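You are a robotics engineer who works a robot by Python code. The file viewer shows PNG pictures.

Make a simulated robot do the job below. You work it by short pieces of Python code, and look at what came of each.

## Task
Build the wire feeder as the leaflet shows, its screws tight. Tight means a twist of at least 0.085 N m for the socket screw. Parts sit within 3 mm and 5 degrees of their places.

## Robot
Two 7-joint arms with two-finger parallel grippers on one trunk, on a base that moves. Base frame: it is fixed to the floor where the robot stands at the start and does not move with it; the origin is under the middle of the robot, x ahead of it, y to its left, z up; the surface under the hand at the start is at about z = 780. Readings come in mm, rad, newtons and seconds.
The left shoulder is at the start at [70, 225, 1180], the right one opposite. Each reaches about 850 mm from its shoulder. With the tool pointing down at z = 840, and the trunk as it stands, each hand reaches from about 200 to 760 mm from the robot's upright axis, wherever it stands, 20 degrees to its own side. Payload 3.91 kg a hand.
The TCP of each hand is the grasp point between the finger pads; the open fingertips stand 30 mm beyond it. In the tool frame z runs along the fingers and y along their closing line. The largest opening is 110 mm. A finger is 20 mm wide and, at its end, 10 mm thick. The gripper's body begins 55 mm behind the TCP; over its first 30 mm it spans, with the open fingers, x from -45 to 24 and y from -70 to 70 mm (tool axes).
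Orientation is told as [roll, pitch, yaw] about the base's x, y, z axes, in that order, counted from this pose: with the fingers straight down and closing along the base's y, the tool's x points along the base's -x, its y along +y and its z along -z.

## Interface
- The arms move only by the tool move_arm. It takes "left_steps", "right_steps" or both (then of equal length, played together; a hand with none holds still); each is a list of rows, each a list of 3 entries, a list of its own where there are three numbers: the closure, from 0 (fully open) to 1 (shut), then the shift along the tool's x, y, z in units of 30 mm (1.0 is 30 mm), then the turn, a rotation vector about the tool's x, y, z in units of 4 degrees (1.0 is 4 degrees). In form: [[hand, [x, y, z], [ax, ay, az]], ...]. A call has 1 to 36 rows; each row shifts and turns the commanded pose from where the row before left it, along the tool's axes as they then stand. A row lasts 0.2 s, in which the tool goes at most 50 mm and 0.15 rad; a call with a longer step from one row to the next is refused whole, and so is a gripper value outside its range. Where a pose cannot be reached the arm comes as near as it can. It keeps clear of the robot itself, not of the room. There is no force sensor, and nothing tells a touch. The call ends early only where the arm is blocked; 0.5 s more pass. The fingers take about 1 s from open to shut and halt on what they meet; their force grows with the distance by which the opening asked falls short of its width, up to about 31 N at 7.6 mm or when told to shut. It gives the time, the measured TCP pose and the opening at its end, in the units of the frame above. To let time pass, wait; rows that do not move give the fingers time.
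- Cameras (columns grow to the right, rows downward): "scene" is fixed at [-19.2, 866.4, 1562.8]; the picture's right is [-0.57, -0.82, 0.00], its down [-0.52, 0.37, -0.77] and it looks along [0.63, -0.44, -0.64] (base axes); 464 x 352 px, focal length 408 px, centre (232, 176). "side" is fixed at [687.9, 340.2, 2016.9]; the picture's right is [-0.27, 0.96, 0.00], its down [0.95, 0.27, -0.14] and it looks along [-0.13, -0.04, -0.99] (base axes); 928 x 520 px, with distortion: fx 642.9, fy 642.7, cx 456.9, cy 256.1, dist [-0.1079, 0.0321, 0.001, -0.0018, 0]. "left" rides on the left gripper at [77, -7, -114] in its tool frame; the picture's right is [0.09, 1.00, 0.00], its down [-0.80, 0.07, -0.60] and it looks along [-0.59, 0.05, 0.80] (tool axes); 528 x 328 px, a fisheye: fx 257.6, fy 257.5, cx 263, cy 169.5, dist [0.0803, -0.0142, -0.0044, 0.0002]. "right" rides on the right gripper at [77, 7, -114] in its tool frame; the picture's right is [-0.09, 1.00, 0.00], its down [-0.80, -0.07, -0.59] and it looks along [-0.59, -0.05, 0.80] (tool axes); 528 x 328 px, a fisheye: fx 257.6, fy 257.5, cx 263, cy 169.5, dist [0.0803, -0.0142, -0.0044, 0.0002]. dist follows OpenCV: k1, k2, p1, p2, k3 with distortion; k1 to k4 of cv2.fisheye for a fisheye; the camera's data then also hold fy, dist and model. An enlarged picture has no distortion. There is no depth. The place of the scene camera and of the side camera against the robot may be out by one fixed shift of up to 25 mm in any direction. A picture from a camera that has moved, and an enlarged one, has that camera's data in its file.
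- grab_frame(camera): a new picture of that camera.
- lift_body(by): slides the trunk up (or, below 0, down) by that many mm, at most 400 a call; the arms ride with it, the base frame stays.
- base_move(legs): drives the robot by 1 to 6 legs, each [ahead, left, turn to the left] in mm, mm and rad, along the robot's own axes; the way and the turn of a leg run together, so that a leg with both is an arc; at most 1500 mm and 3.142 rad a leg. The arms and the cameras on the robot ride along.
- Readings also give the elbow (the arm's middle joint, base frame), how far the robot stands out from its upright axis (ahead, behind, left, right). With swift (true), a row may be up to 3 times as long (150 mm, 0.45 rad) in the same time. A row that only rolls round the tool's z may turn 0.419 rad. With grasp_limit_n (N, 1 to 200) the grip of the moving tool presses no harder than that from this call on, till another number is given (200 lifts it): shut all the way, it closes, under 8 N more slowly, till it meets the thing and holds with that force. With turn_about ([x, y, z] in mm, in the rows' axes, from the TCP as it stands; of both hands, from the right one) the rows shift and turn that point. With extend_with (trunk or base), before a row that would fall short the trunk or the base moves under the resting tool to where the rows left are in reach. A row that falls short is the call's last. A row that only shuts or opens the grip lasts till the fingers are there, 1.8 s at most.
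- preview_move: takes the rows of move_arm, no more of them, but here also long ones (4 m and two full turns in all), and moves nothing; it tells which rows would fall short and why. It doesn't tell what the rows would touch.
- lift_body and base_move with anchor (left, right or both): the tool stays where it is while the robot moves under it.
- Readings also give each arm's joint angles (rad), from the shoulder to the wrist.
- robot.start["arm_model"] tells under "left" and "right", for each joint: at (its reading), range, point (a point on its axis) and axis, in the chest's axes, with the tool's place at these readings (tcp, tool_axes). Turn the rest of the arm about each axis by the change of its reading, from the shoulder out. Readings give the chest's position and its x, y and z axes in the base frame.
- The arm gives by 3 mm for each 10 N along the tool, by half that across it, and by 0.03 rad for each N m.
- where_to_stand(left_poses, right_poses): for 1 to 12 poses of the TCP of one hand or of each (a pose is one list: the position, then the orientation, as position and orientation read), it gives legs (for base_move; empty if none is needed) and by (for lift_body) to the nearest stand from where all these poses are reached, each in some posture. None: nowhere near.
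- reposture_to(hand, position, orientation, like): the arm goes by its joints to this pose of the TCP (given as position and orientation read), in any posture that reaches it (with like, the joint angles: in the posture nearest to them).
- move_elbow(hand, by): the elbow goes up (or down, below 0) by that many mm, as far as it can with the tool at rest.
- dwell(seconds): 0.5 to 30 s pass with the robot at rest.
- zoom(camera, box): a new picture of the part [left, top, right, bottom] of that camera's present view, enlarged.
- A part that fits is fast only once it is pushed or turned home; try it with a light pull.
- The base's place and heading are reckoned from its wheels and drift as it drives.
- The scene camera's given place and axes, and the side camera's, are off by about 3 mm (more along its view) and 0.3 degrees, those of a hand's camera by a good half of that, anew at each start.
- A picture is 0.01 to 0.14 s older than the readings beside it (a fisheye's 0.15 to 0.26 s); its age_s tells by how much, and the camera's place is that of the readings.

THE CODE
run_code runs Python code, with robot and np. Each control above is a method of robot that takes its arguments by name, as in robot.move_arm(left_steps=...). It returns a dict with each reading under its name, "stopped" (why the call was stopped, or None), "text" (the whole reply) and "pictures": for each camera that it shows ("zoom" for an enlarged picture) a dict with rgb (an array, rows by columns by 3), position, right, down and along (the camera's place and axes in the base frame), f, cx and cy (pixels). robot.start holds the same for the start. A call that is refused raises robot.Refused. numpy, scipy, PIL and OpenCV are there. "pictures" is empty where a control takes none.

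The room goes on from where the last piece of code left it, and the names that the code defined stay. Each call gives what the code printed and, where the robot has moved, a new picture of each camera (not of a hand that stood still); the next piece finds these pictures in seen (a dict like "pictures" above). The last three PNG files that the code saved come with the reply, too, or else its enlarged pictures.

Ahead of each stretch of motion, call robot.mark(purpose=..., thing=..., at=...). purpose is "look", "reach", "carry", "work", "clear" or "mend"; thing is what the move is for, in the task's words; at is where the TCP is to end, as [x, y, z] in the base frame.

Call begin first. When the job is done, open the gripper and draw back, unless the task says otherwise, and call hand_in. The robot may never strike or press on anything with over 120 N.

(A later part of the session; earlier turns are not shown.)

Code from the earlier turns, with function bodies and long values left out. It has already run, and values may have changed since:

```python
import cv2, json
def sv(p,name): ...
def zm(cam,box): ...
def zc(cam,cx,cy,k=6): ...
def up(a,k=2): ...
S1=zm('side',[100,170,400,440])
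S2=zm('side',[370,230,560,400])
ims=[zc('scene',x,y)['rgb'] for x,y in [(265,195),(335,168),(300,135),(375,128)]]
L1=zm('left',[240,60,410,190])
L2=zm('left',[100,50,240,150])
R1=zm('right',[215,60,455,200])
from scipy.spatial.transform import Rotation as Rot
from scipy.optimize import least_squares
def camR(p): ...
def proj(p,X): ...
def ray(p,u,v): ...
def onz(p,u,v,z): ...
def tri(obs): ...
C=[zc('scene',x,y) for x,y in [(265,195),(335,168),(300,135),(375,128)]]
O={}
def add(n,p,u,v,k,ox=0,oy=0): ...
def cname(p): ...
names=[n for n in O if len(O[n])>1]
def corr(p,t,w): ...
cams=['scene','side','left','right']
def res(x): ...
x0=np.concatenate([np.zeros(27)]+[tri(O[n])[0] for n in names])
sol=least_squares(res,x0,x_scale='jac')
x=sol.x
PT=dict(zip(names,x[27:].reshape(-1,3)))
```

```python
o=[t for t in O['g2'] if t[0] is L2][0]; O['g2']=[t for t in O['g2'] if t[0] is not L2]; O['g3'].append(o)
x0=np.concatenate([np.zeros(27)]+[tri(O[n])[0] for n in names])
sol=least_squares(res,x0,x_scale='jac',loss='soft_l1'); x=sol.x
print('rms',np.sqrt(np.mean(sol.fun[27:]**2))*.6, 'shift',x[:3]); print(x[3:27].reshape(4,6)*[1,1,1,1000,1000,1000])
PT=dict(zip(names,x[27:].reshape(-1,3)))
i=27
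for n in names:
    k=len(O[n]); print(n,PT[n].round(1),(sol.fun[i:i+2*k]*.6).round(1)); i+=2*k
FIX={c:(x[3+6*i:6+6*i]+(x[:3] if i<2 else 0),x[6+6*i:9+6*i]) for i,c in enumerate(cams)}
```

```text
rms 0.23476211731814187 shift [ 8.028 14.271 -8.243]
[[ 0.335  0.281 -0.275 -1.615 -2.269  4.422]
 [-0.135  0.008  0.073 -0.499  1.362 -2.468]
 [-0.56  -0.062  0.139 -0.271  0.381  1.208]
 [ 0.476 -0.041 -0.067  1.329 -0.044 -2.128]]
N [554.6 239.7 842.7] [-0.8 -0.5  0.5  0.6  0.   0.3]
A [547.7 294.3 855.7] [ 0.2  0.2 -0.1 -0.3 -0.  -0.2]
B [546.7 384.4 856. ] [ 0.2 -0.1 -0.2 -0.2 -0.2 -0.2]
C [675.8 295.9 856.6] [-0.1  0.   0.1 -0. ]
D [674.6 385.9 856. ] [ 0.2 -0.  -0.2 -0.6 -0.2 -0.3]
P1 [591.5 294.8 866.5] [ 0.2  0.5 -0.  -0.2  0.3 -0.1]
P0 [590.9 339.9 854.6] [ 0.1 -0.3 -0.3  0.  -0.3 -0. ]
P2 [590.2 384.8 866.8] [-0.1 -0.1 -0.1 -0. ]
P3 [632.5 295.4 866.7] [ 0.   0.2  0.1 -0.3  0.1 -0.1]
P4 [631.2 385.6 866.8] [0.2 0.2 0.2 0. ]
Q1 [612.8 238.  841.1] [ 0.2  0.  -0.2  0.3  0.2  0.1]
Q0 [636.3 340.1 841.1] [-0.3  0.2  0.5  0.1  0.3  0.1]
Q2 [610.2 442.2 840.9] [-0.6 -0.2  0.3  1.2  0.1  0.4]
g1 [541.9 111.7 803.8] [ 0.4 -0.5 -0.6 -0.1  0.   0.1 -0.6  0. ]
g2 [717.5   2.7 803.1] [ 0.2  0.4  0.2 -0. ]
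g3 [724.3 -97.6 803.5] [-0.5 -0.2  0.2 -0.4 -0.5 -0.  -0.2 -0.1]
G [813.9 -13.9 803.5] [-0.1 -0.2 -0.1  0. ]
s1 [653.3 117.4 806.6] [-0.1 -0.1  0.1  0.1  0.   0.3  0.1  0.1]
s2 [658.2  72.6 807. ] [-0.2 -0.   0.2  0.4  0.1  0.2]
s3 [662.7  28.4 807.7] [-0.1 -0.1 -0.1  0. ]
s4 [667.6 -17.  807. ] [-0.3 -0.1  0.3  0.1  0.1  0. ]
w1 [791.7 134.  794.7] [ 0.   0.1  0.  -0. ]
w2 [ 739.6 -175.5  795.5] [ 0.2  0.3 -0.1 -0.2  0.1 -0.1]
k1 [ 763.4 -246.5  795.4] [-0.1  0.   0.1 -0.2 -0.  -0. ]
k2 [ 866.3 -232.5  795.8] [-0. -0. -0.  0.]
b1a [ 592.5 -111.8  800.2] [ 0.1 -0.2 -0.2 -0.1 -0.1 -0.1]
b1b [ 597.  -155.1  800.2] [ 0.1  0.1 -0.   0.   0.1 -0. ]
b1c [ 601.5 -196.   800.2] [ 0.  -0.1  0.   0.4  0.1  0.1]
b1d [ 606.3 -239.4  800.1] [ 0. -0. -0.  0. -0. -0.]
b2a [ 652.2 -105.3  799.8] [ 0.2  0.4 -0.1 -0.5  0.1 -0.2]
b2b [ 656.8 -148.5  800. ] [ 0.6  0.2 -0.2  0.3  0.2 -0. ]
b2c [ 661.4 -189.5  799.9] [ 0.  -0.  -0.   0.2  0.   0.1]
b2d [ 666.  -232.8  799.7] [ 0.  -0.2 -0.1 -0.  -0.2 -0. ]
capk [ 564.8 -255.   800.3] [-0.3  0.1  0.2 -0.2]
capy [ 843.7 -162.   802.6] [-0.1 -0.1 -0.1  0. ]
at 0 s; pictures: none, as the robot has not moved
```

```python
def fixp(p,c): return corr(p,*FIX[c])
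def zfix(cam,X,k=6):
    b=robot.start['pictures'][cam]; q=fixp(b,cam)
    c=(np.asarray(X)-q['position'])@camR(q).T; a=c[:2]/c[2]
    if cam=='side':
        r2=a@a; k1,k2,p1,p2,_=b['dist']; a=a*(1+k1*r2+k2*r2*r2)
    return fixp(zc(cam,a[0]*b['f']+b['cx'],a[1]*b['f']+b['cy'],k),cam)
def plane(p,c,eu,ev,half,ppm=8,grid=5,marks=True):
    c=np.asarray(c,float);eu=np.asarray(eu,float);ev=np.asarray(ev,float)
    hu,hv=(half,half) if np.isscalar(half) else half
    nu,nv=int(2*hu*ppm),int(2*hv*ppm)
    U,V=np.meshgrid((np.arange(nu)+.5)/ppm-hu,(np.arange(nv)+.5)/ppm-hv)
    uv=proj(p,c+U[...,None]*eu+V[...,None]*ev).astype(np.float32)-PO
    im=cv2.remap(p['rgb'],uv[...,0],uv[...,1],cv2.INTER_CUBIC)
    if marks:
        ov=im.copy()
        for g in np.arange(-int(hu/grid)*grid,hu,grid):
            a=int(round((g+hu)*ppm-.5)); cv2.line(ov,(a,0),(a,nv),(255,0,0) if abs(g)<1e-6 else (0,255,255),1)
        for g in np.arange(-int(hv/grid)*grid,hv,grid):
            a=int(round((g+hv)*ppm-.5)); cv2.line(ov,(0,a),(nu,a),(255,0,0) if abs(g)<1e-6 else (0,255,255),1)
        im=cv2.addWeighted(im,.7,ov,.3,0)
    return im
PO=np.float32(0.5)
# top view: picture right = +y, picture down = +x
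def top(p,c,half=30,ppm=8,**k): return plane(p,c,[0,1,0],[1,0,0],half,ppm,**k)
def tile(ims,n):
    h=max(i.shape[0] for i in ims);w=max(i.shape[1] for i in ims)
    ims=[np.pad(i,((0,h-i.shape[0]+4),(0,w-i.shape[1]+4),(0,0))) for i in ims]
    while len(ims)%n: ims.append(np.zeros_like(ims[0]))
    return np.vstack([np.hstack(ims[i:i+n]) for i in range(0,len(ims),n)])
ims=[]
for n,z in [('g1',795),('g2',795),('G',795),('w1',795),('k1',795.5),('capy',802),('capk',800)]:
    X=PT[n].copy();X[2]=z; ims.append(top(zfix('side',X),X,30,7))
S1f=fixp(S1,'side')
for n,uv,z in [('green',(895,530),820),('yellow',(738,690),820),('red',(864,700),820),('g4',(603,571),803.5),('key',(950,235),800)]:
    X=onz(S1f,uv[0]/1.6,uv[1]/1.6,z); PT[n]=X; print(n,X); ims.append(top(zfix('side',X),X,30 if n!='key' else 60,7 if n!='key' else 3.5))
sv(tile(ims,4),'a.png')
# upright views from scene
def upr(p,c,half=30,ppm=7,**k):
    d=np.asarray(c)-p['position'];d[2]=0;d/=np.linalg.norm(d)
    return plane(p,c,[d[1],-d[0],0],[0,0,-1],half,ppm,**k)
ims=[]
for n,z in [('g1',800),('G',800),('w1',800),('capy',800),('capk',800),('green',800),('yellow',800),('red',800),('P0',840),('P2',840),('B',840),('N',840)]:
    X=PT[n].copy();X[2]=z; ims.append(upr(zfix('scene',X),X))
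sv(tile(ims,4),'b.png')
```

```text
green [772.936  67.897 820.   ]
yellow [891.275   5.301 820.   ]
red [875.991  81.213 820.   ]
g4 [ 847.878 -103.848  803.5  ]
key [585.829  39.502 800.   ]
at 0 s; pictures: a.png, b.png
```

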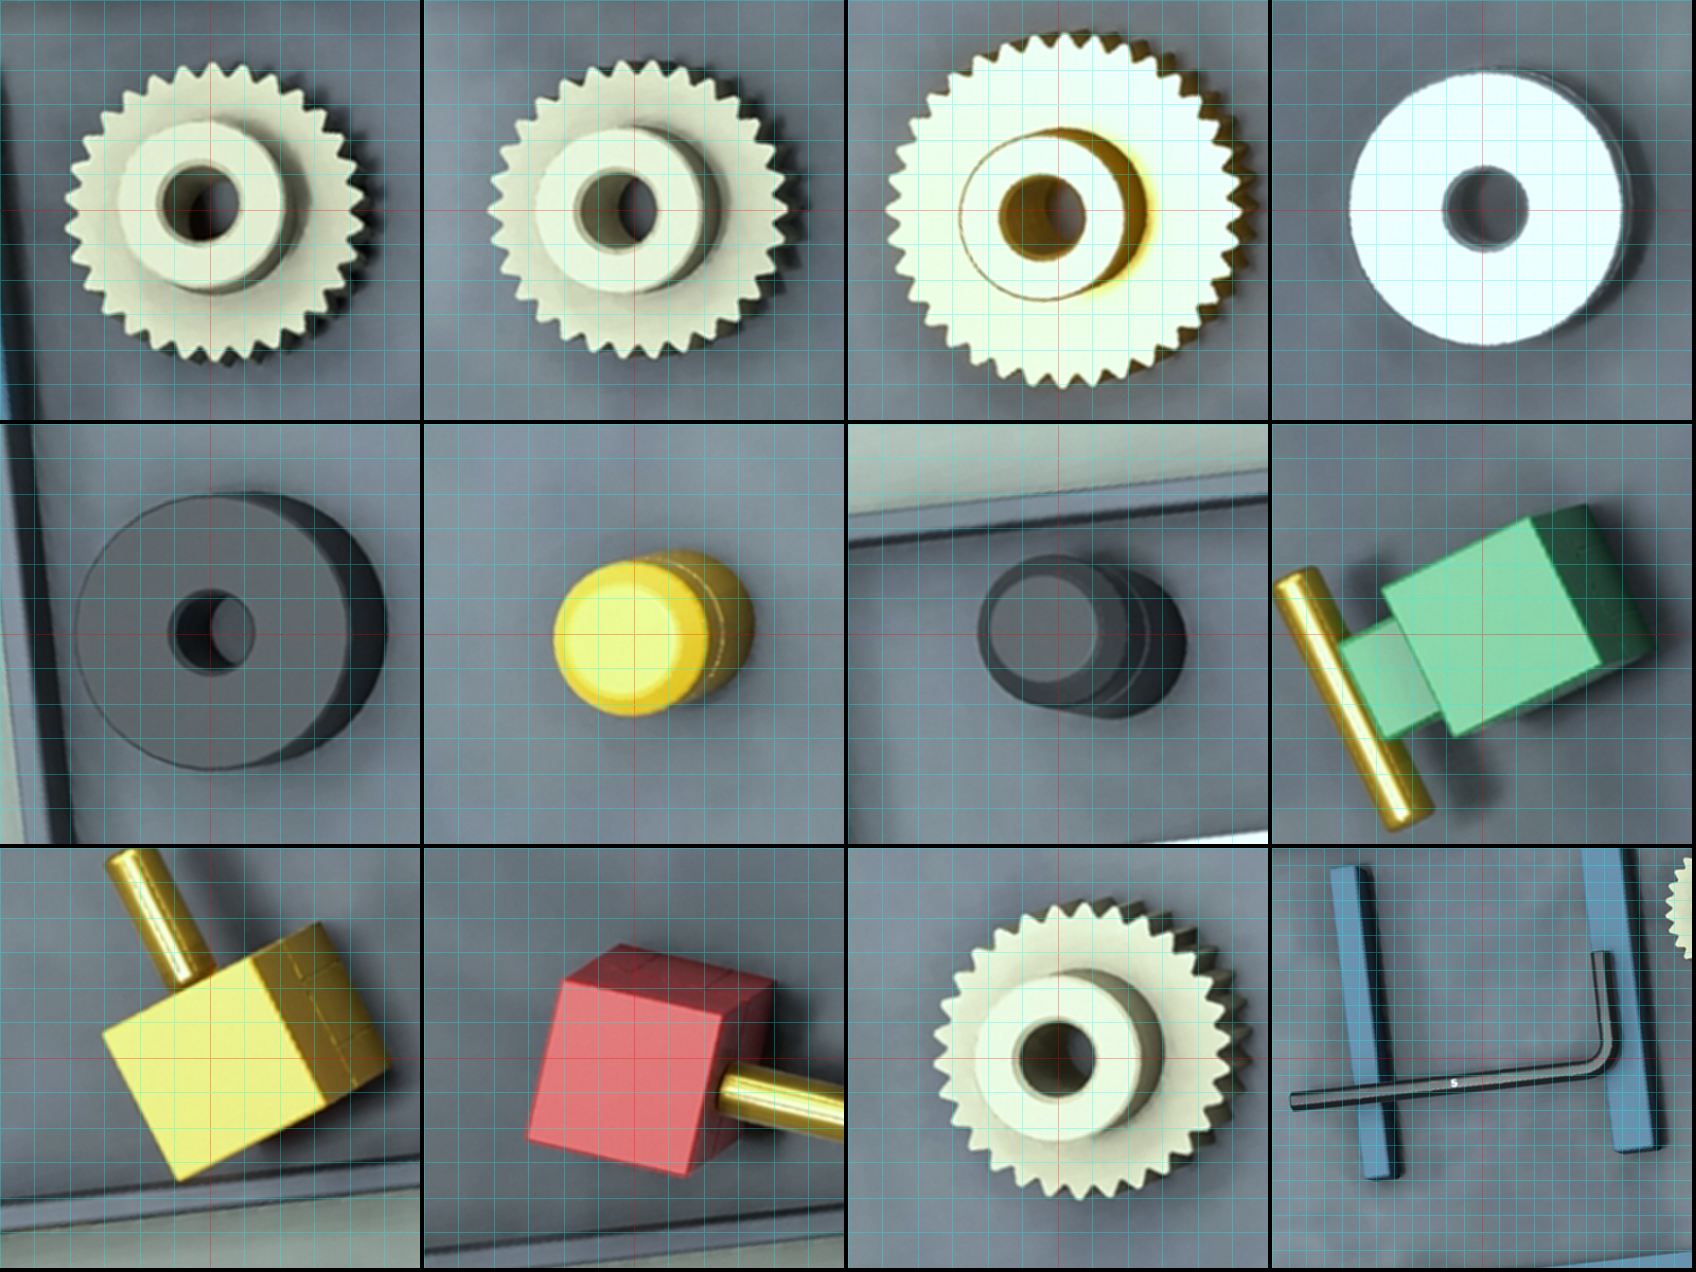

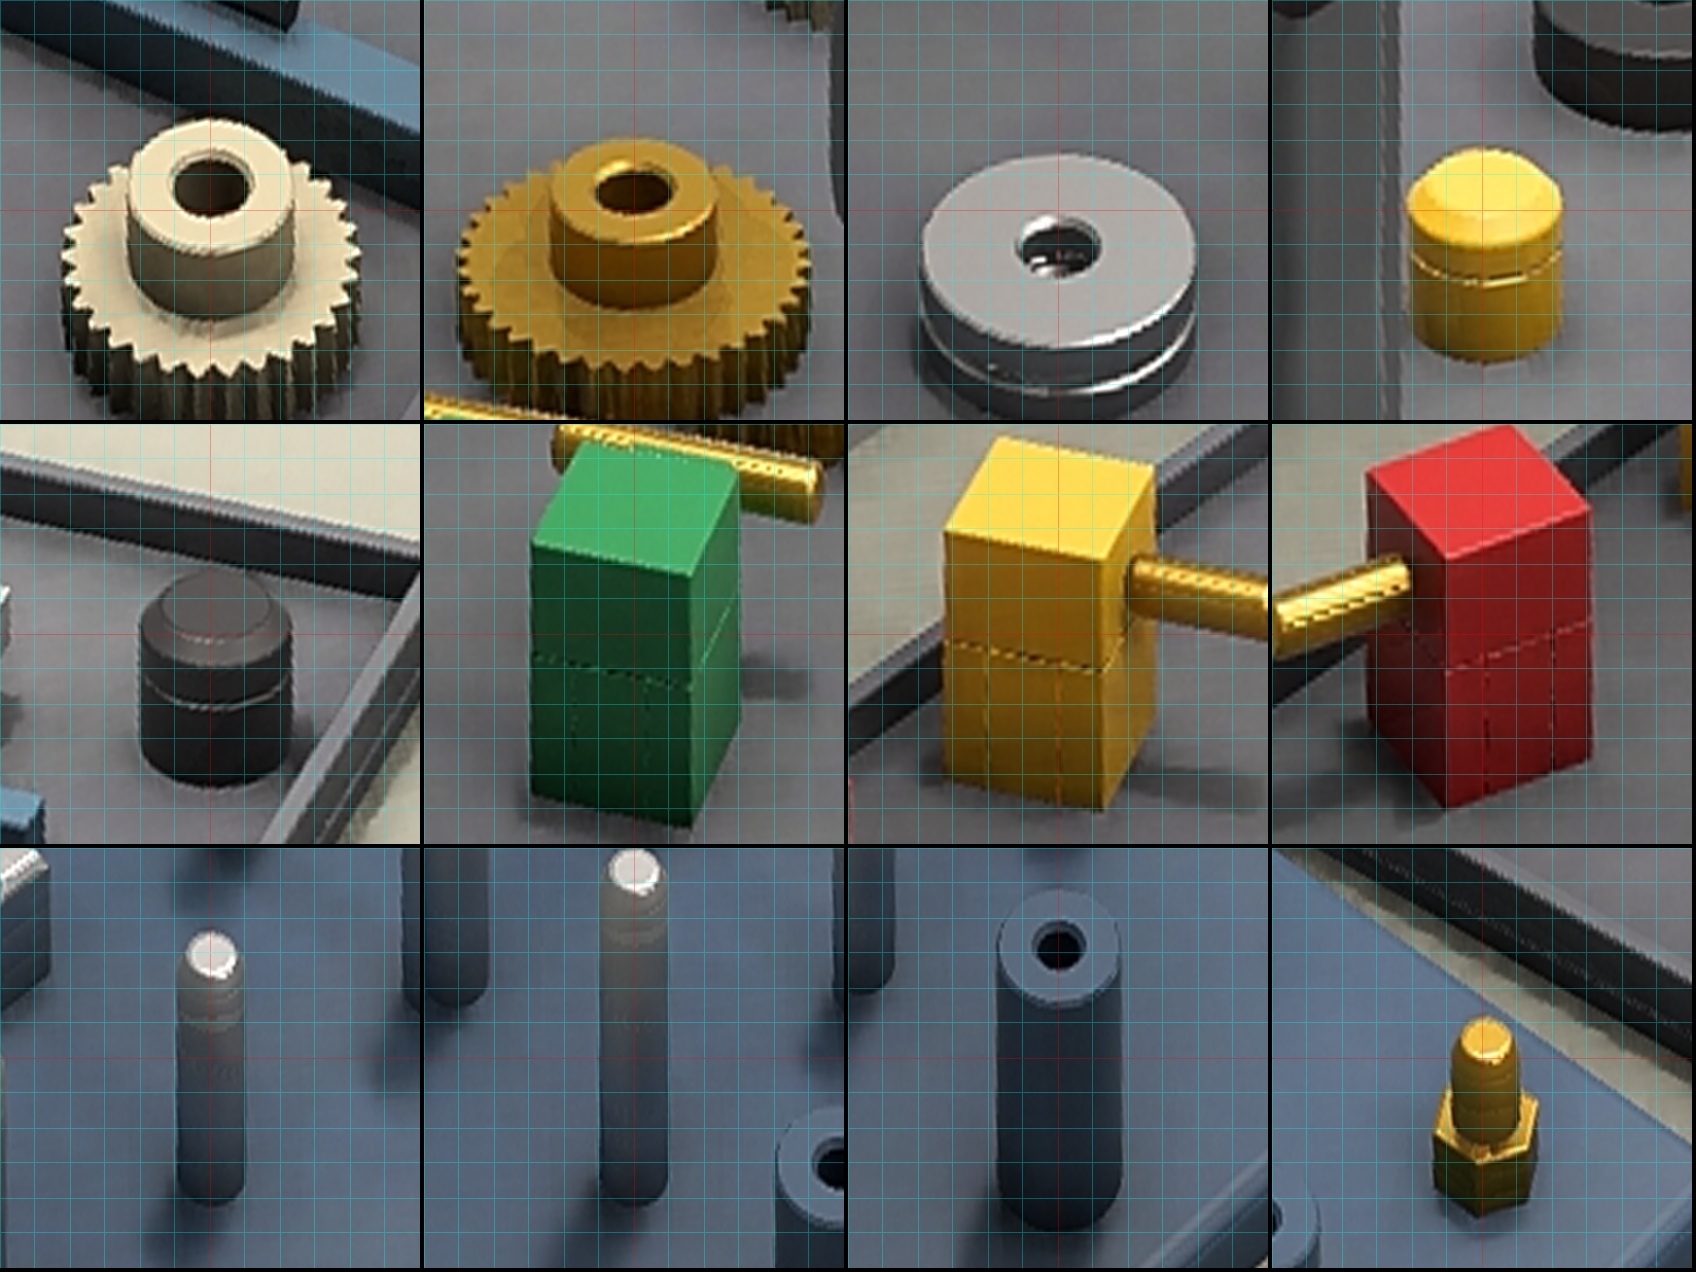

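```python
SF=fixp(zm('side',[0,0,928,520]),'side')
sv(plane(SF,[450,100,780],[0,1,0],[1,0,0],(800,560),1,grid=100),'a.png')
Z=fixp(zm('scene',[290,40,400,140]),'scene')
lp=np.array(robot.start['left_position'])
sv(tile([plane(Z,lp+[-10,0,0],[0,-1,0],[0,0,-1],(100,70),6,grid=10), up(zc('side',405,195,6)['rgb'],1.2)],1),'b.png')
print(robot.where_to_stand(left_poses=[[866,-232,815,0,0,0],[891,5,830,0,0,0],[565,-255,815,0,0,0],[542,112,820,0,0,0],[610,442,870,0,0,0],[548,294,890,0,0,0],[675,386,890,0,0,0]])['text'])
```

```text
legs: [[150.0, -75.0, 0.0], [0.0, 0.0, -1.047]]
by: 0.0
at 0 s; pictures: scene, side, a.png, b.png
```

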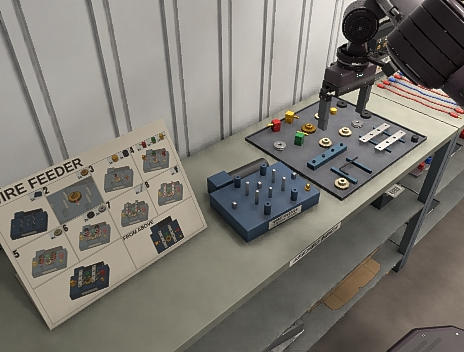

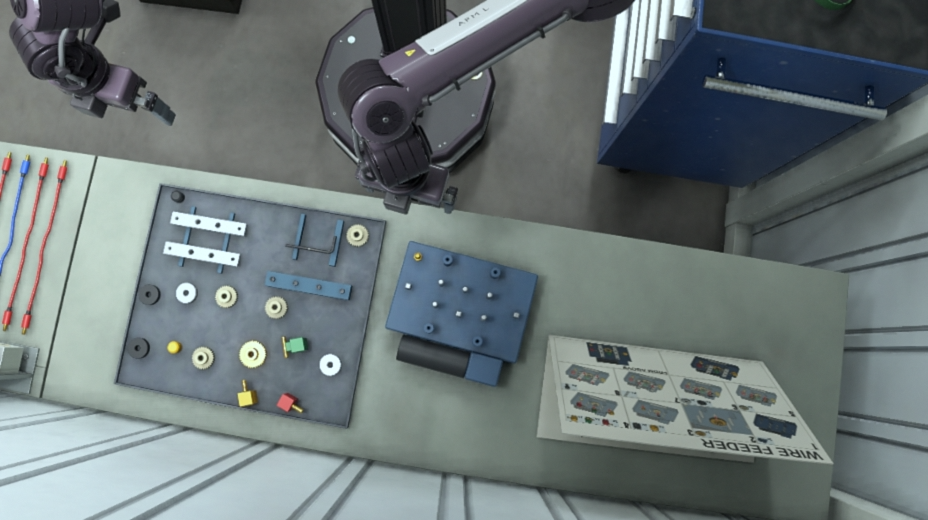

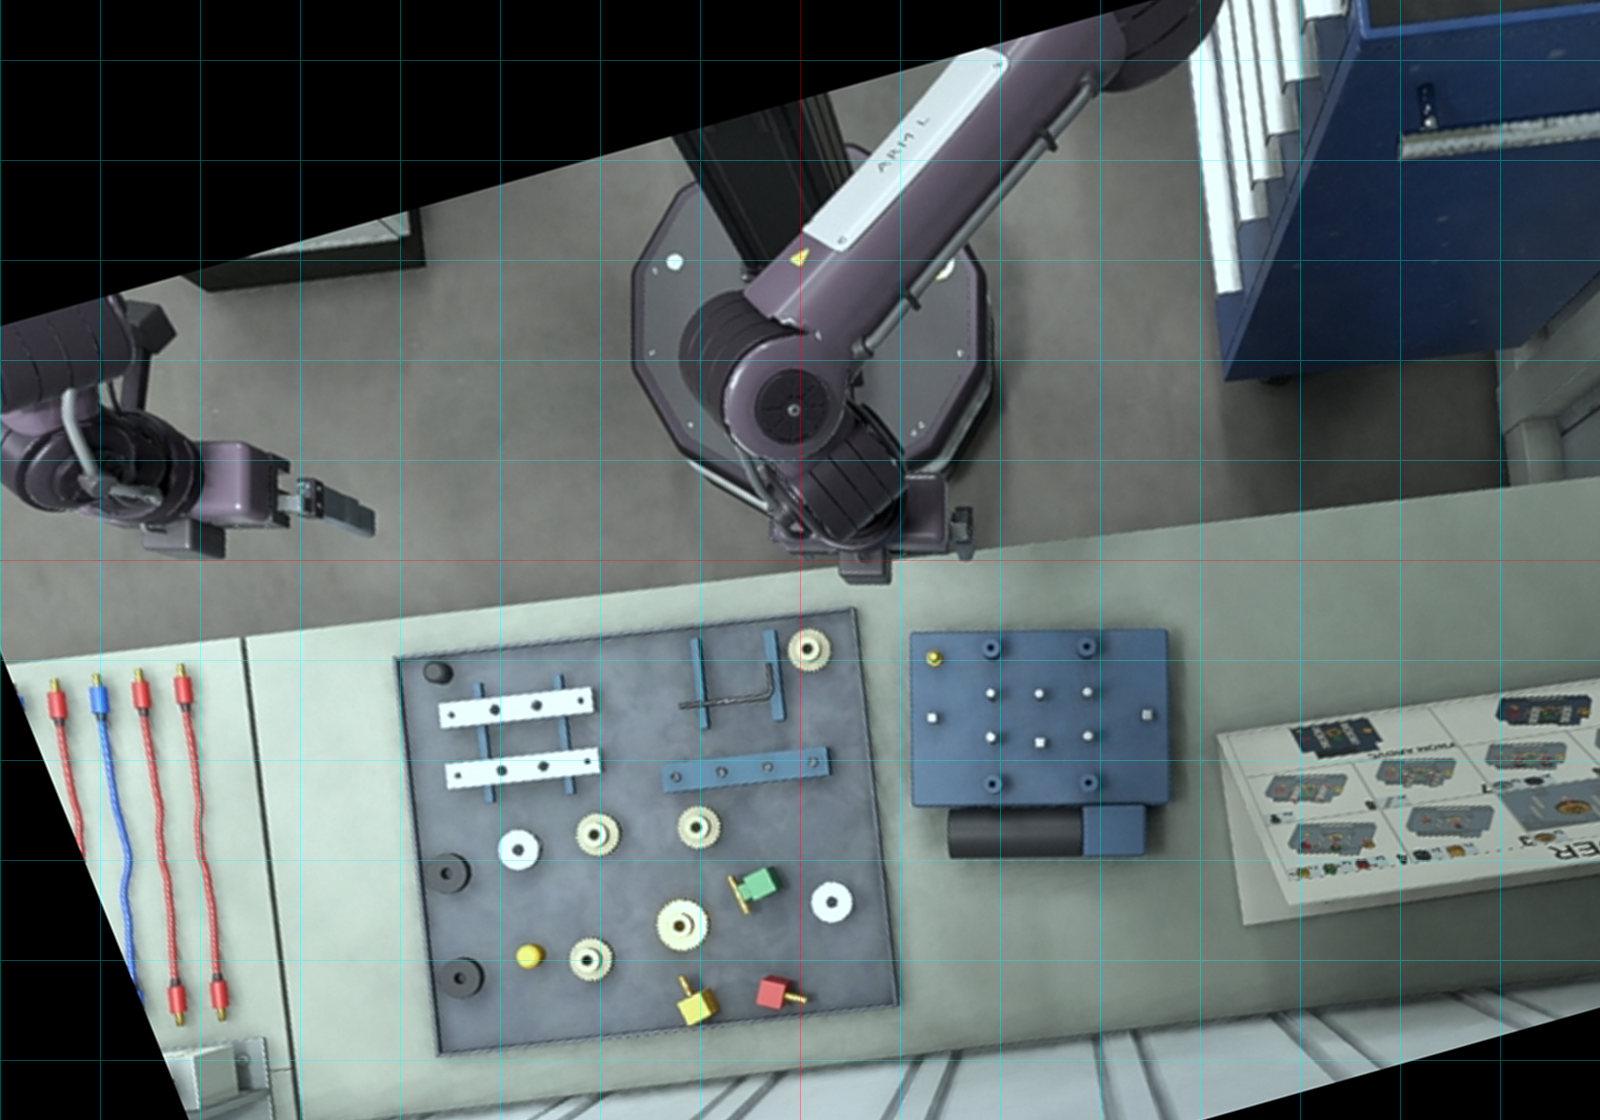

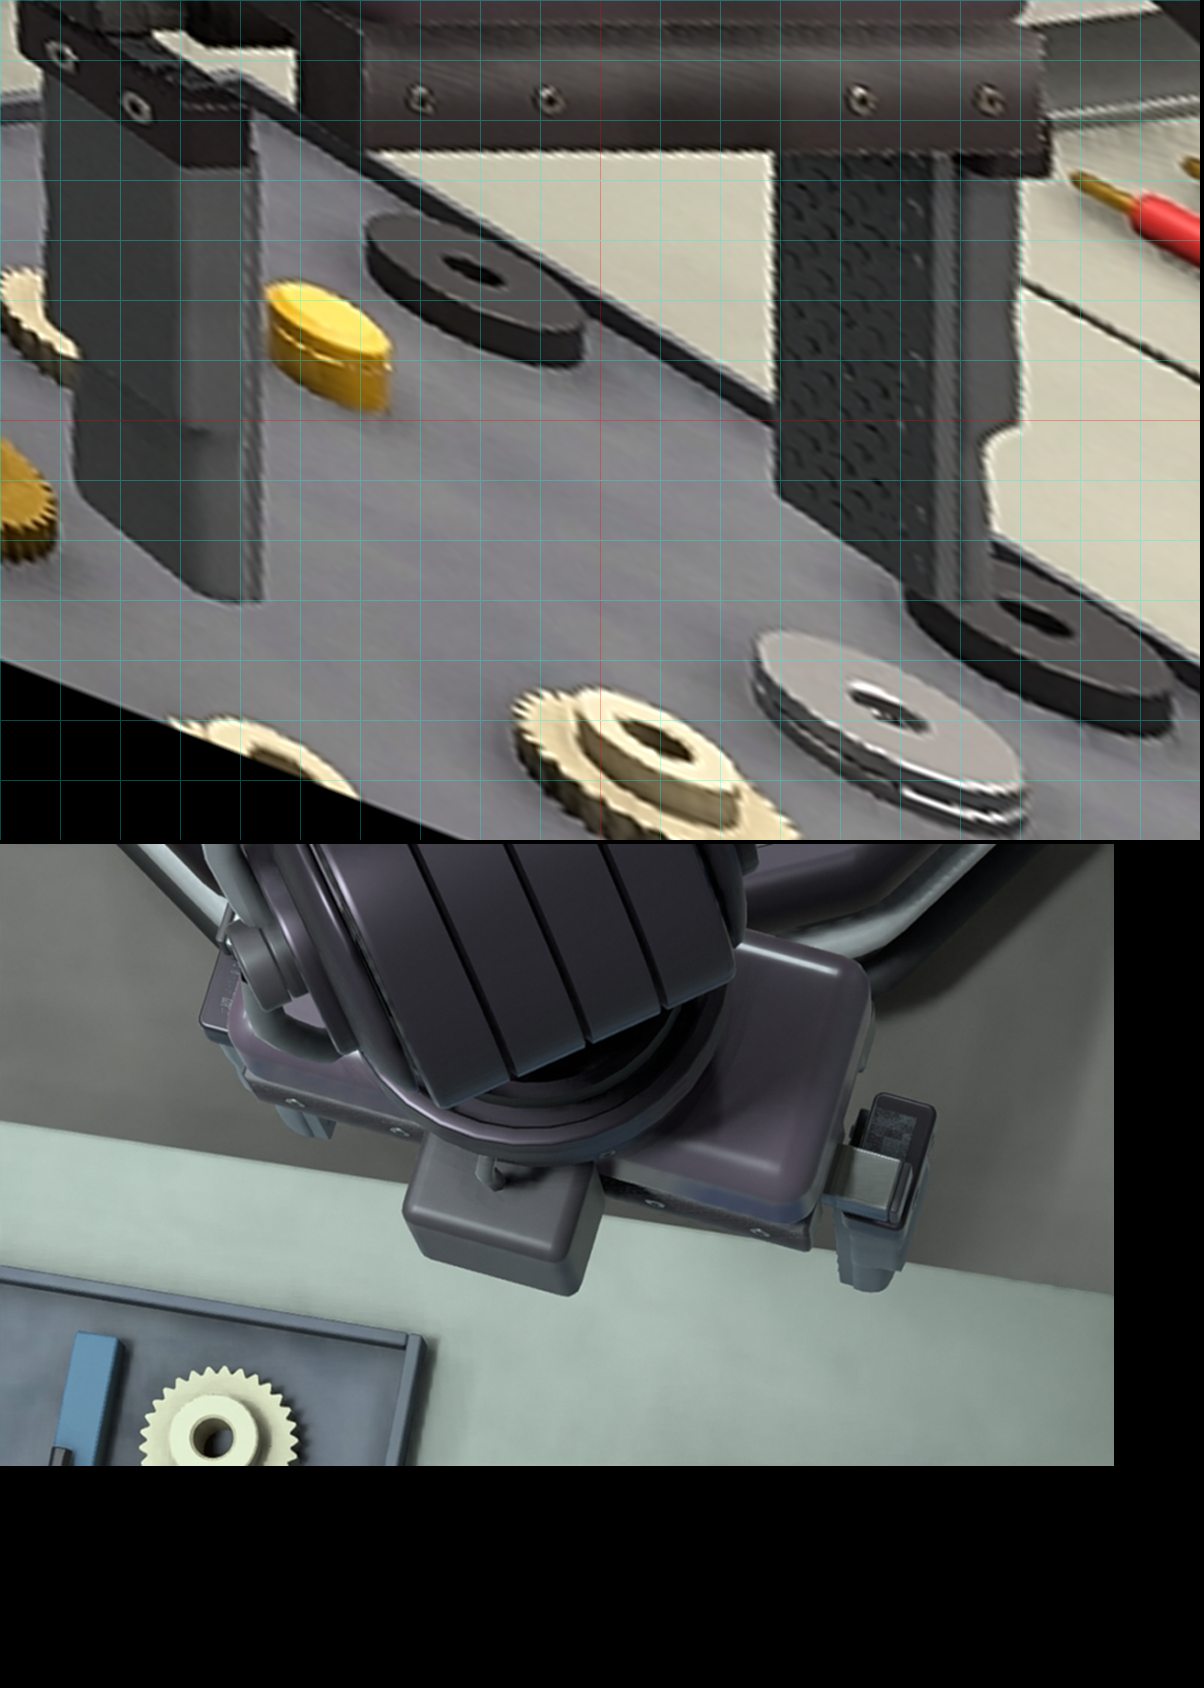

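```python
AM=robot.start['arm_model']
R0=np.diag([-1.,1,-1])
def Rori(o): return Rot.from_euler('xyz',o).as_matrix()@R0
def Ryaw(deg): return Rot.from_euler('z',deg,degrees=True).as_matrix()@R0
def oriR(R): return Rot.from_matrix(R@R0).as_euler('xyz')
def fk(h,q,full=False):
    m=AM[h]; R=np.eye(3); t=np.zeros(3); ax=[];pt=[]
    for i in range(7):
        a=np.array(m['axis'][i]);a/=np.linalg.norm(a);p=np.array(m['point'][i])
        ax.append(R@a);pt.append(R@p+t)
        Ri=Rot.from_rotvec(a*(q[i]-m['at'][i])).as_matrix()
        t=R@(p-Ri@p)+t; R=R@Ri
    P=R@np.array(m['tcp'])+t; Rt=R@np.array(m['tool_axes']).T
    return (P,Rt,np.array(ax),np.array(pt)) if full else (P,Rt)
def ik(h,P,R,q0,it=60,cen=0.03):
    lo,hi=np.array(AM[h]['range']).T; q=np.array(q0,float)
    for k in range(it):
        p,r,ax,pt=fk(h,q,True)
        e=np.concatenate([(P-p)/300,Rot.from_matrix(R@r.T).as_rotvec()])
        J=np.vstack([np.cross(ax,p-pt).T/300,ax.T])
        s=(2*q-lo-hi)/(hi-lo)
        W=np.diag(np.maximum(1-s**8,0.02))
        Ji=W@J.T@np.linalg.inv(J@W@J.T+1e-4*np.eye(6))
        n=np.linalg.norm(e); 
        dq=Ji@(e*min(1,0.3/max(n,1e-9)))-(np.eye(7)-Ji@J)@(s**5)*(cen*10 if k<it-8 else 0)
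        q=np.clip(q+np.clip(dq,-.3,.3),lo,hi)
    p,r=fk(h,q); err=np.linalg.norm(P-p)+300*np.linalg.norm(Rot.from_matrix(R@r.T).as_rotvec())
    return q,err,np.min(np.minimum(q-lo,hi-q))
def tochest(stand,P,R):
    bx,by,th,cz=stand; Rb=Rot.from_euler('z',th,degrees=True).as_matrix()
    return Rb.T@(np.array(P,float)-[bx,by,cz])-[4,0,0],Rb.T@R
tests=[('G',814,-14,825,0),('P0',591,340,865,0),('capk',565,-255,820,0),('capy',844,-162,820,0),('N',555,240,870,0),('yel',891,5,835,22),('Q2',610,442,875,90),('red',876,81,835,-102),('Q1',613,238,875,-90),('red+',876,81,835,78),('Q1+',613,238,875,90),('grn',773,68,835,116),('grn-',773,68,835,-64),('Q0-',636,340,875,-180),('Q2-',610,442,875,-90),('g1',542,112,825,0),('k2',866,-232,815,0),('b1',600,-176,820,-84),('D',675,386,900,0),('A',548,294,900,0)]
for stand in [(185,-110,-30,1180),(185,-110,-30,1080),(185,-110,-45,1180),(185,-150,-20,1120)]:
    print(stand)
    for n,x_,y_,z_,yw in tests:
        P,R=tochest(stand,[x_,y_,z_],Ryaw(yw))
        q,e,m=ik('left',P,R,AM['left']['at'],40)
        el=fk('left',q,True)[3][3]
        print('  %-5s'%n,q.round(2),round(e,1),round(m,2),'elbow z',round(el[2]+stand[3]))
```

```text
(185, -110, -30, 1180)
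  G     [ 1.53  1.05 -1.82  1.43 -1.29  0.02  2.47] 0.0 0.18 elbow z 1169
  P0    [ 0.89  2.29 -1.58  1.95 -0.91  0.21  1.83] 0.0 0.28 elbow z 1294
  capk  [ 1.2   0.46 -1.45  1.79 -1.47 -0.36  3.  ] 147.6 0.0 elbow z 1082
  capy  [ 1.5   0.56 -1.82  0.98 -1.3   0.11  2.53] 0.0 0.16 elbow z 1157
  N     [ 0.97  2.34 -1.55  2.3  -0.99  0.04  2.07] 0.0 0.21 elbow z 1290
  yel   [ 1.52  0.88 -1.81  0.97 -1.32  0.13  2.59] 0.0 0.14 elbow z 1166
  Q2    [ 1.47  2.21 -1.7   1.45 -1.38  0.08  2.92] 0.0 0.09 elbow z 1193
  red   [ 1.59  1.08 -1.92  1.1  -1.28  0.16  0.36] 0.0 0.19 elbow z 1177
  Q1    [ 0.76  2.2  -1.33  2.16 -0.96  0.13  0.58] 0.0 0.35 elbow z 1300
  red+  [ 0.49  0.25  0.63  1.33 -0.34 -1.89  1.55] 0.0 0.12 elbow z 936
  Q1+   [ 1.69  2.17 -1.72  2.21 -1.47 -0.19  3.  ] 253.9 0.0 elbow z 1158
  grn   [ 0.79 -0.22  1.21  1.56 -1.47 -2.01  2.66] 263.3 0.0 elbow z 978
  grn-  [ 1.54  1.35 -1.81  1.66 -1.31 -0.03  1.28] 0.0 0.16 elbow z 1174
  Q0-   [ 0.67  2.2  -1.4   1.85 -0.86  0.31 -1.23] 0.0 0.37 elbow z 1308
  Q2-   [ 0.75  2.2  -1.59  1.57 -0.84  0.44  0.06] 0.0 0.37 elbow z 1296
  g1    [ 1.01  1.95 -1.6   2.46 -1.05 -0.28  2.52] 0.0 0.06 elbow z 1229
  k2    [ 1.46  0.13 -2.03  0.36 -1.29  0.4   2.41] 0.0 0.18 elbow z 1140
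  b1    [ 1.62  0.7  -1.97  1.99 -1.22 -0.11  1.89] 0.0 0.25 elbow z 1185
  D     [ 0.63  2.12 -1.3   1.6  -0.97  0.42  1.77] 0.0 0.44 elbow z 1297
  A     [ 1.49  2.47 -1.62  2.17 -1.46 -0.    1.79] 0.0 0.01 elbow z 1197
(185, -110, -30, 1080)
  G     [ 2.    1.04 -2.17  1.53 -1.36  0.22  2.55] 0.0 0.1 elbow z 1141
  P0    [ 0.89  2.45 -1.3   2.   -1.17  0.37  1.79] 0.0 0.12 elbow z 1222
  capk  [ 1.57  0.48 -1.55  1.94 -1.47 -0.02  3.  ] 202.1 0.0 elbow z 1082
  capy  [ 1.82  0.57 -2.06  1.13 -1.34  0.34  2.64] 0.0 0.13 elbow z 1136
  N     [ 1.24  2.45 -1.25  2.35 -1.47  0.25  2.05] 0.0 0.0 elbow z 1157
  yel   [ 1.92  0.87 -2.18  1.09 -1.38  0.35  2.67] 0.0 0.09 elbow z 1140
  Q2    [ 0.96  2.3  -1.35  1.54 -1.33  0.4   3.  ] 0.0 0.0 elbow z 1190
  red   [ 2.03  1.06 -2.26  1.2  -1.39  0.31  0.41] 0.0 0.08 elbow z 1141
  Q1    [ 0.79  2.38 -1.06  2.22 -1.17  0.37  0.58] 0.0 0.18 elbow z 1232
  red+  [ 1.4   1.09 -1.18  1.07 -1.47 -0.24  3.  ] 214.8 0.0 elbow z 1062
  Q1+   [ 1.26  2.25 -1.12  2.31 -1.47  0.17  3.  ] 286.4 0.0 elbow z 1142
  grn   [ 1.27  1.39 -1.17  1.73 -1.47 -0.13  3.  ] 488.6 0.0 elbow z 1067
  grn-  [ 2.29  1.33 -2.36  1.74 -1.47  0.14  1.33] 0.0 0.0 elbow z 1126
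  Q0-   [ 0.68  2.37 -1.18  1.89 -1.09  0.46 -1.29] 0.0 0.2 elbow z 1242
  Q2-   [ 0.66  2.36 -1.36  1.61 -1.02  0.58  0.01] 0.0 0.2 elbow z 1241
  g1    [ 1.33  2.1  -1.35  2.51 -1.47  0.07  2.63] 66.0 0.0 elbow z 1116
  k2    [ 1.72  0.23 -2.14  0.66 -1.35  0.51  2.54] 0.0 0.12 elbow z 1115
  b1    [ 1.99  0.7  -2.05  2.12 -1.24  0.17  2.  ] 0.0 0.23 elbow z 1172
  D     [ 0.48  2.31 -1.09  1.62 -1.07  0.61  1.75] 0.0 0.26 elbow z 1252
  A     [ 1.16  2.56 -1.2   2.22 -1.46  0.35  1.84] 0.0 0.0 elbow z 1183
(185, -110, -45, 1180)
  G     [ 1.27  1.52 -1.56  1.62 -1.29 -0.03  2.45] 0.0 0.18 elbow z 1170
  P0    [ 2.97  2.53 -1.5   1.91 -0.14  2.01 -0.38] 992.4 0.0 elbow z 949
  capk  [ 1.08  0.82 -1.35  2.04 -1.47 -0.38  3.  ] 184.4 0.0 elbow z 1082
  capy  [ 1.46  1.06 -1.74  1.31 -1.3   0.02  2.61] 0.0 0.16 elbow z 1160
  N     [ 2.97  2.57 -1.58  2.34 -0.07  2.01 -0.26] 879.5 0.0 elbow z 943
  yel   [ 1.43  1.37 -1.68  1.22 -1.33  0.06  2.6 ] 0.0 0.14 elbow z 1167
  Q2    [ 2.97  2.16 -1.3   1.11 -0.24  2.01  1.4 ] 1111.7 0.0 elbow z 1034
  red   [ 1.27  1.55 -1.55  1.28 -1.31  0.07  0.32] 0.0 0.16 elbow z 1173
  Q1    [ 1.94  2.57 -0.76  2.51 -1.47  0.65 -0.14] 774.8 0.0 elbow z 1104
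  red+  [ 0.08  1.18  0.24  1.14 -1.47 -0.52  3.  ] 138.7 0.0 elbow z 1073
  Q1+   [ 1.67  2.57 -1.59  2.3  -1.47 -0.16  3.  ] 300.6 0.0 elbow z 1156
  grn   [ 2.66  1.95 -2.56  1.8  -1.47 -0.48  3.  ] 505.3 0.0 elbow z 1083
  grn-  [ 0.85  1.82 -1.29  1.82 -1.13  0.06  1.28] 0.0 0.34 elbow z 1221
  Q0-   [ 0.96  2.47 -1.8   1.78 -0.86  0.33 -1.4 ] 0.0 0.1 elbow z 1304
  Q2-   [ 2.97  2.06 -1.34  0.91 -0.14  2.01 -1.89] 1142.9 0.0 elbow z 1061
  g1    [ 1.04  2.41 -1.9   2.49 -0.82 -0.25  2.27] 0.0 0.02 elbow z 1281
  k2    [ 1.45  0.79 -1.75  0.99 -1.31  0.07  2.57] 0.0 0.16 elbow z 1152
  b1    [ 1.54  1.13 -1.91  2.19 -1.27 -0.22  1.92] 0.0 0.19 elbow z 1169
  D     [ 1.49  2.39 -1.64  1.4  -1.46  0.07  1.37] 4.5 0.01 elbow z 1196
  A     [ 2.97  2.54 -1.45  1.97 -0.1   2.01 -0.61] 910.5 0.0 elbow z 948
(185, -150, -20, 1120)
  G     [ 1.78  0.84 -2.03  1.36 -1.31  0.2   2.43] 0.0 0.16 elbow z 1157
  P0    [ 0.6   2.2  -1.14  1.88 -1.01  0.36  1.82] 0.0 0.36 elbow z 1259
  capk  [ 1.45  0.37 -1.56  1.85 -1.47 -0.13  3.  ] 149.2 0.0 elbow z 1088
  capy  [ 1.67  0.35 -2.    0.91 -1.32  0.32  2.5 ] 0.0 0.15 elbow z 1143
  N     [ 0.74  2.27 -1.11  2.25 -1.08  0.24  2.09] 0.0 0.26 elbow z 1258
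  yel   [ 1.71  0.61 -2.06  0.81 -1.35  0.37  2.53] 0.0 0.12 elbow z 1147
  Q2    [ 0.99  1.98 -1.26  1.36 -1.39  0.26  2.93] 0.0 0.07 elbow z 1181
  red   [ 1.77  0.8  -2.12  0.96 -1.32  0.35  0.3 ] 0.0 0.15 elbow z 1156
  Q1    [ 0.44  2.18 -0.85  2.09 -1.03  0.32  0.58] 0.0 0.39 elbow z 1270
  red+  [ 1.27  0.77 -0.87  0.7  -1.47 -0.53  3.  ] 133.2 0.0 elbow z 1067
  Q1+   [ 1.34  1.93 -1.32  2.07 -1.47  0.03  3.  ] 231.8 0.0 elbow z 1145
  grn   [ 0.7   0.73 -0.11  1.37 -1.47 -0.98  3.  ] 431.2 0.0 elbow z 962
  grn-  [ 1.91  1.12 -2.11  1.58 -1.34  0.14  1.24] 0.0 0.12 elbow z 1160
  Q0-   [ 0.35  2.16 -0.93  1.76 -0.97  0.45 -1.27] 0.0 0.4 elbow z 1269
  Q2-   [ 0.37  2.13 -1.11  1.47 -0.94  0.58  0.03] 0.0 0.43 elbow z 1258
  g1    [ 0.66  1.92 -0.97  2.47 -1.19 -0.03  2.55] 0.0 0.05 elbow z 1197
  k2    [ 1.59 -0.08 -2.45  0.37 -1.19  0.82  2.53] 0.0 0.11 elbow z 1113
  b1    [ 1.85  0.58 -2.02  2.03 -1.21  0.08  1.86] 0.0 0.26 elbow z 1184
  D     [ 0.12  2.12 -0.77  1.48 -1.    0.6   1.75] 0.0 0.44 elbow z 1267
  A     [ 0.78  2.36 -1.14  2.13 -1.13  0.35  1.9 ] 0.0 0.21 elbow z 1268
at 0 s; pictures: none, as the robot has not moved
```

```python
Z=zfix('side',[950,20,800],4); 
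a=top(Z,[940,20,780],(150,70),4,grid=10)
Z2=zfix('scene',[950,20,850],4)
Z3=zfix('side',[520,224,1200],5)
b=top(Z3,[499.3,224.6,1200],(110,90),4,grid=10)
Z4=zfix('scene',[500,224,1230],3)
c=upr(Z4,[499.3,224.6,1216],(140,130),3,grid=10)
sv(tile([a,up(Z2['rgb'],2)],1),'a.png'); sv(tile([b,c],2),'b.png')
```

```text
at 0 s; pictures: a.png, b.png
```

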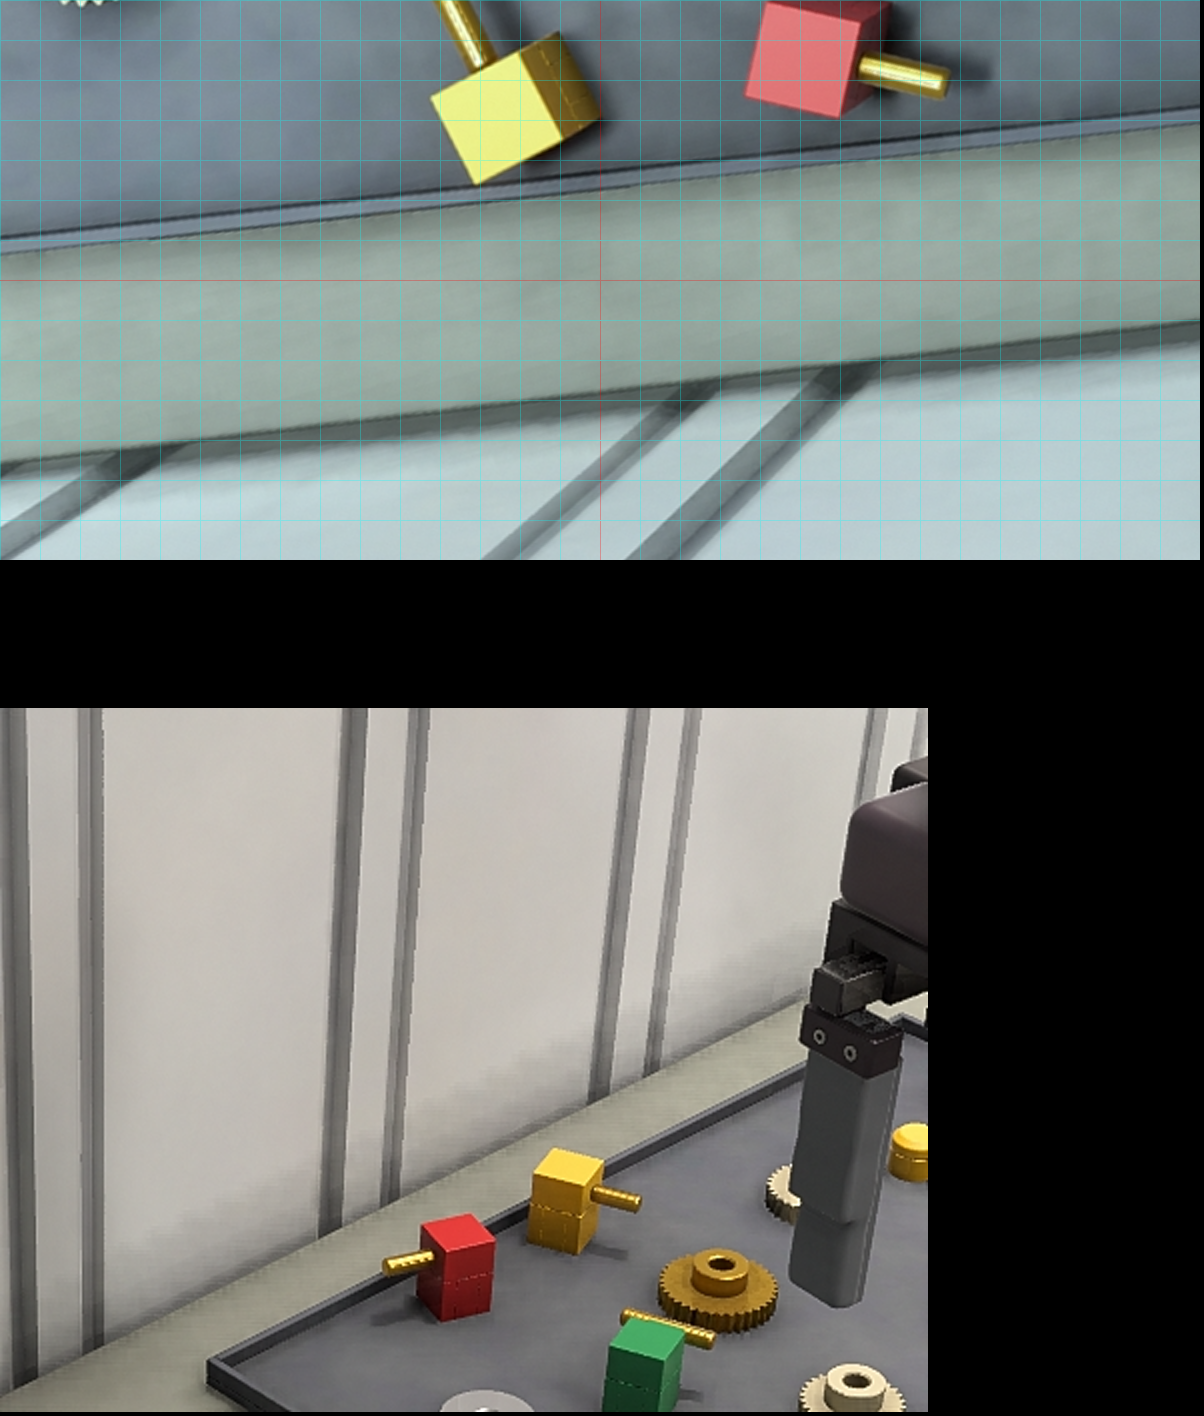

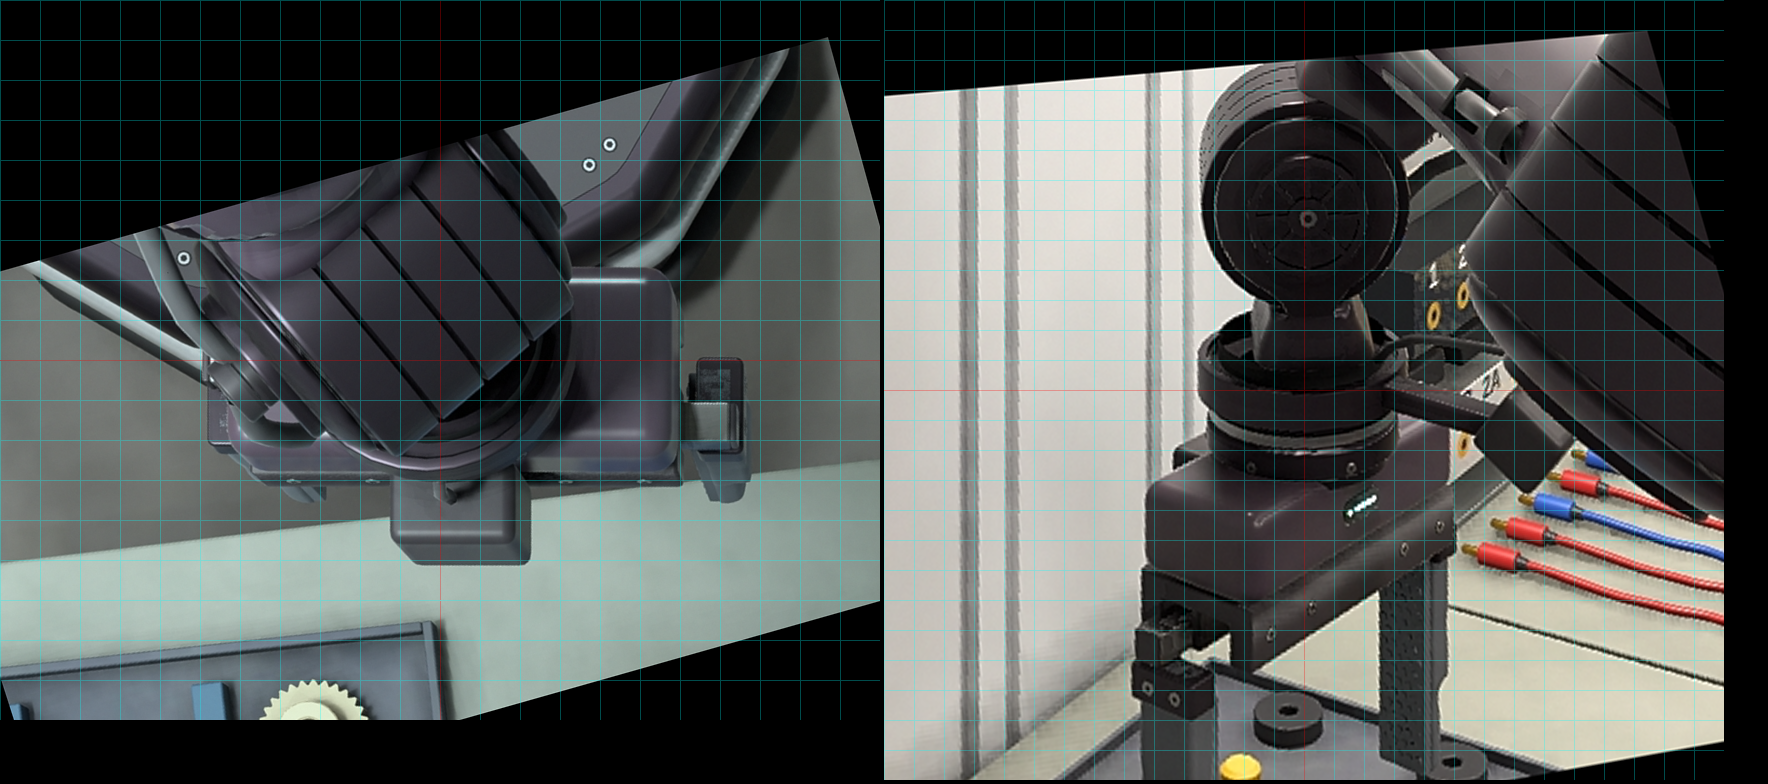

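```python
tests=[('G',814,-14,825,0),('P0',591,340,865,0),('capk',565,-255,820,-50),('N',555,240,870,0),('yel',891,5,835,22),('Q2',610,442,875,90),('red',876,81,835,-102),('Q1',613,238,875,-90),('Q0-',636,340,875,-180),('g1',542,112,825,0),('key',585,40,825,-84),('k2',866,-232,815,0),('b1',600,-176,820,-84),('A',548,294,900,0),('Ahi',548,294,1000,-60),('B',548,385,900,0)]
for stand in [(180,-140,-25,1140),(185,-180,-25,1150),(185,-180,-20,1130),(170,-180,-30,1150),(190,-220,-20,1150)]:
    out=[]
    for n,x_,y_,z_,yw in tests:
        P,R=tochest(stand,[x_,y_,z_],Ryaw(yw))
        q,e,m=ik('left',P,R,[1.1,1.6,-1.5,1.6,-1.1,0.2,1.8+np.radians(yw)*.8],40)
        out.append('%s %.2f%s(%.1f)'%(n,m,'!' if e>1 else '',q[3]))
    print(stand,' '.join(out))
```

```text
(180, -140, -25, 1140) G 0.16(1.4) P0 0.31(1.9) capk 0.23(1.9) N 0.24(2.3) yel 0.13(0.9) Q2 0.09(1.4) red 0.15(1.0) Q1 0.36(2.1) Q0- 0.38(1.8) g1 0.05(2.5) key 0.06(2.3) k2 0.18(0.4) b1 0.24(2.0) A 0.15(2.1) Ahi 0.00(2.1) B 0.17(1.9)
(185, -180, -25, 1150) G 0.16(1.4) P0 0.34(1.8) capk 0.23(2.0) N 0.22(2.2) yel 0.14(0.9) Q2 0.15(1.2) red 0.15(1.0) Q1 0.35(2.0) Q0- 0.41(1.7) g1 0.10(2.4) key 0.16(2.4) k2 0.15(0.7) b1 0.22(2.1) A 0.15(2.0) Ahi 0.00(2.0) B 0.21(1.7)
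(185, -180, -20, 1130) G 0.16(1.4) P0 0.38(1.8) capk 0.24(2.0) N 0.29(2.2) yel 0.13(0.8) Q2 0.12(1.2) red 0.15(0.9) Q1 0.39(2.0) Q0- 0.43(1.7) g1 0.09(2.4) key 0.04(2.3) k2 0.16(0.4) b1 0.24(2.1) A 0.22(2.0) Ahi 0.09(2.0) B 0.26(1.7)
(170, -180, -30, 1150) G 0.14(1.4) P0 0.29(1.7) capk 0.22(2.1) N 0.15(2.1) yel 0.13(0.9) Q2 0.17(1.1) red 0.14(1.0) Q1 0.29(2.0) Q0- 0.37(1.6) g1 0.12(2.4) key 0.16(2.4) k2 0.15(0.7) b1 0.20(2.1) A 0.09(2.0) Ahi 0.00(1.9) B 0.17(1.7)
(190, -220, -20, 1150) G 0.17(1.4) P0 0.44(1.6) capk 0.23(2.1) N 0.31(2.1) yel 0.14(0.8) Q2 0.18(1.0) red 0.16(0.9) Q1 0.41(1.9) Q0- 0.49(1.5) g1 0.17(2.3) key 0.22(2.3) k2 0.15(0.7) b1 0.22(2.1) A 0.25(1.9) Ahi 0.12(1.9) B 0.32(1.6)
at 0 s; pictures: none, as the robot has not moved
```

```python
th=np.radians(-20); d=np.array([186.,-219.])
c,s=np.cos(-th/2),np.sin(-th/2); tw=np.array([[c,-s],[s,c]])@d*(th/2)/np.sin(th/2)
robot.mark(purpose='reach',thing='drive gear',at=[814,-14,825])
r=robot.base_move(legs=[[float(tw[0]),float(tw[1]),float(th)]])
print(r['text']); LAST=r
```

```text
time_s: 2.7
left_position: [731.3, -180.4, 1096.2]
left_orientation: [-0.001, 0.001, -0.351]
left_width: 110.0
left_joint angles: [2.412, 0.623, -2.189, 1.656, -1.463, 0.642, 2.428]
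left_elbow: [550.2, 58.3, 1362.1]
right_position: [572.2, -587.9, 1129.3]
right_orientation: [0.0, 0.0, -0.354]
right_width: 110.0
right_joint angles: [2.52, 0.567, -2.238, 1.658, -1.464, 0.749, 2.433]
right_elbow: [278.3, -652.6, 1385.9]
trunk travel left (down, up): [-675.0, 265.0]
robot x, y, heading: [189.2, -220.7, -0.346]
stands out: [551.0, 265.0, 467.0, 453.0]
chest position: [191.8, -221.5, 1179.4]
chest axes: [[0.9389, -0.3442, -0.0043], [0.3442, 0.9389, 0.0001], [0.004, -0.0016, 1.0]]
at 3 s; pictures: scene, right, left, side
```

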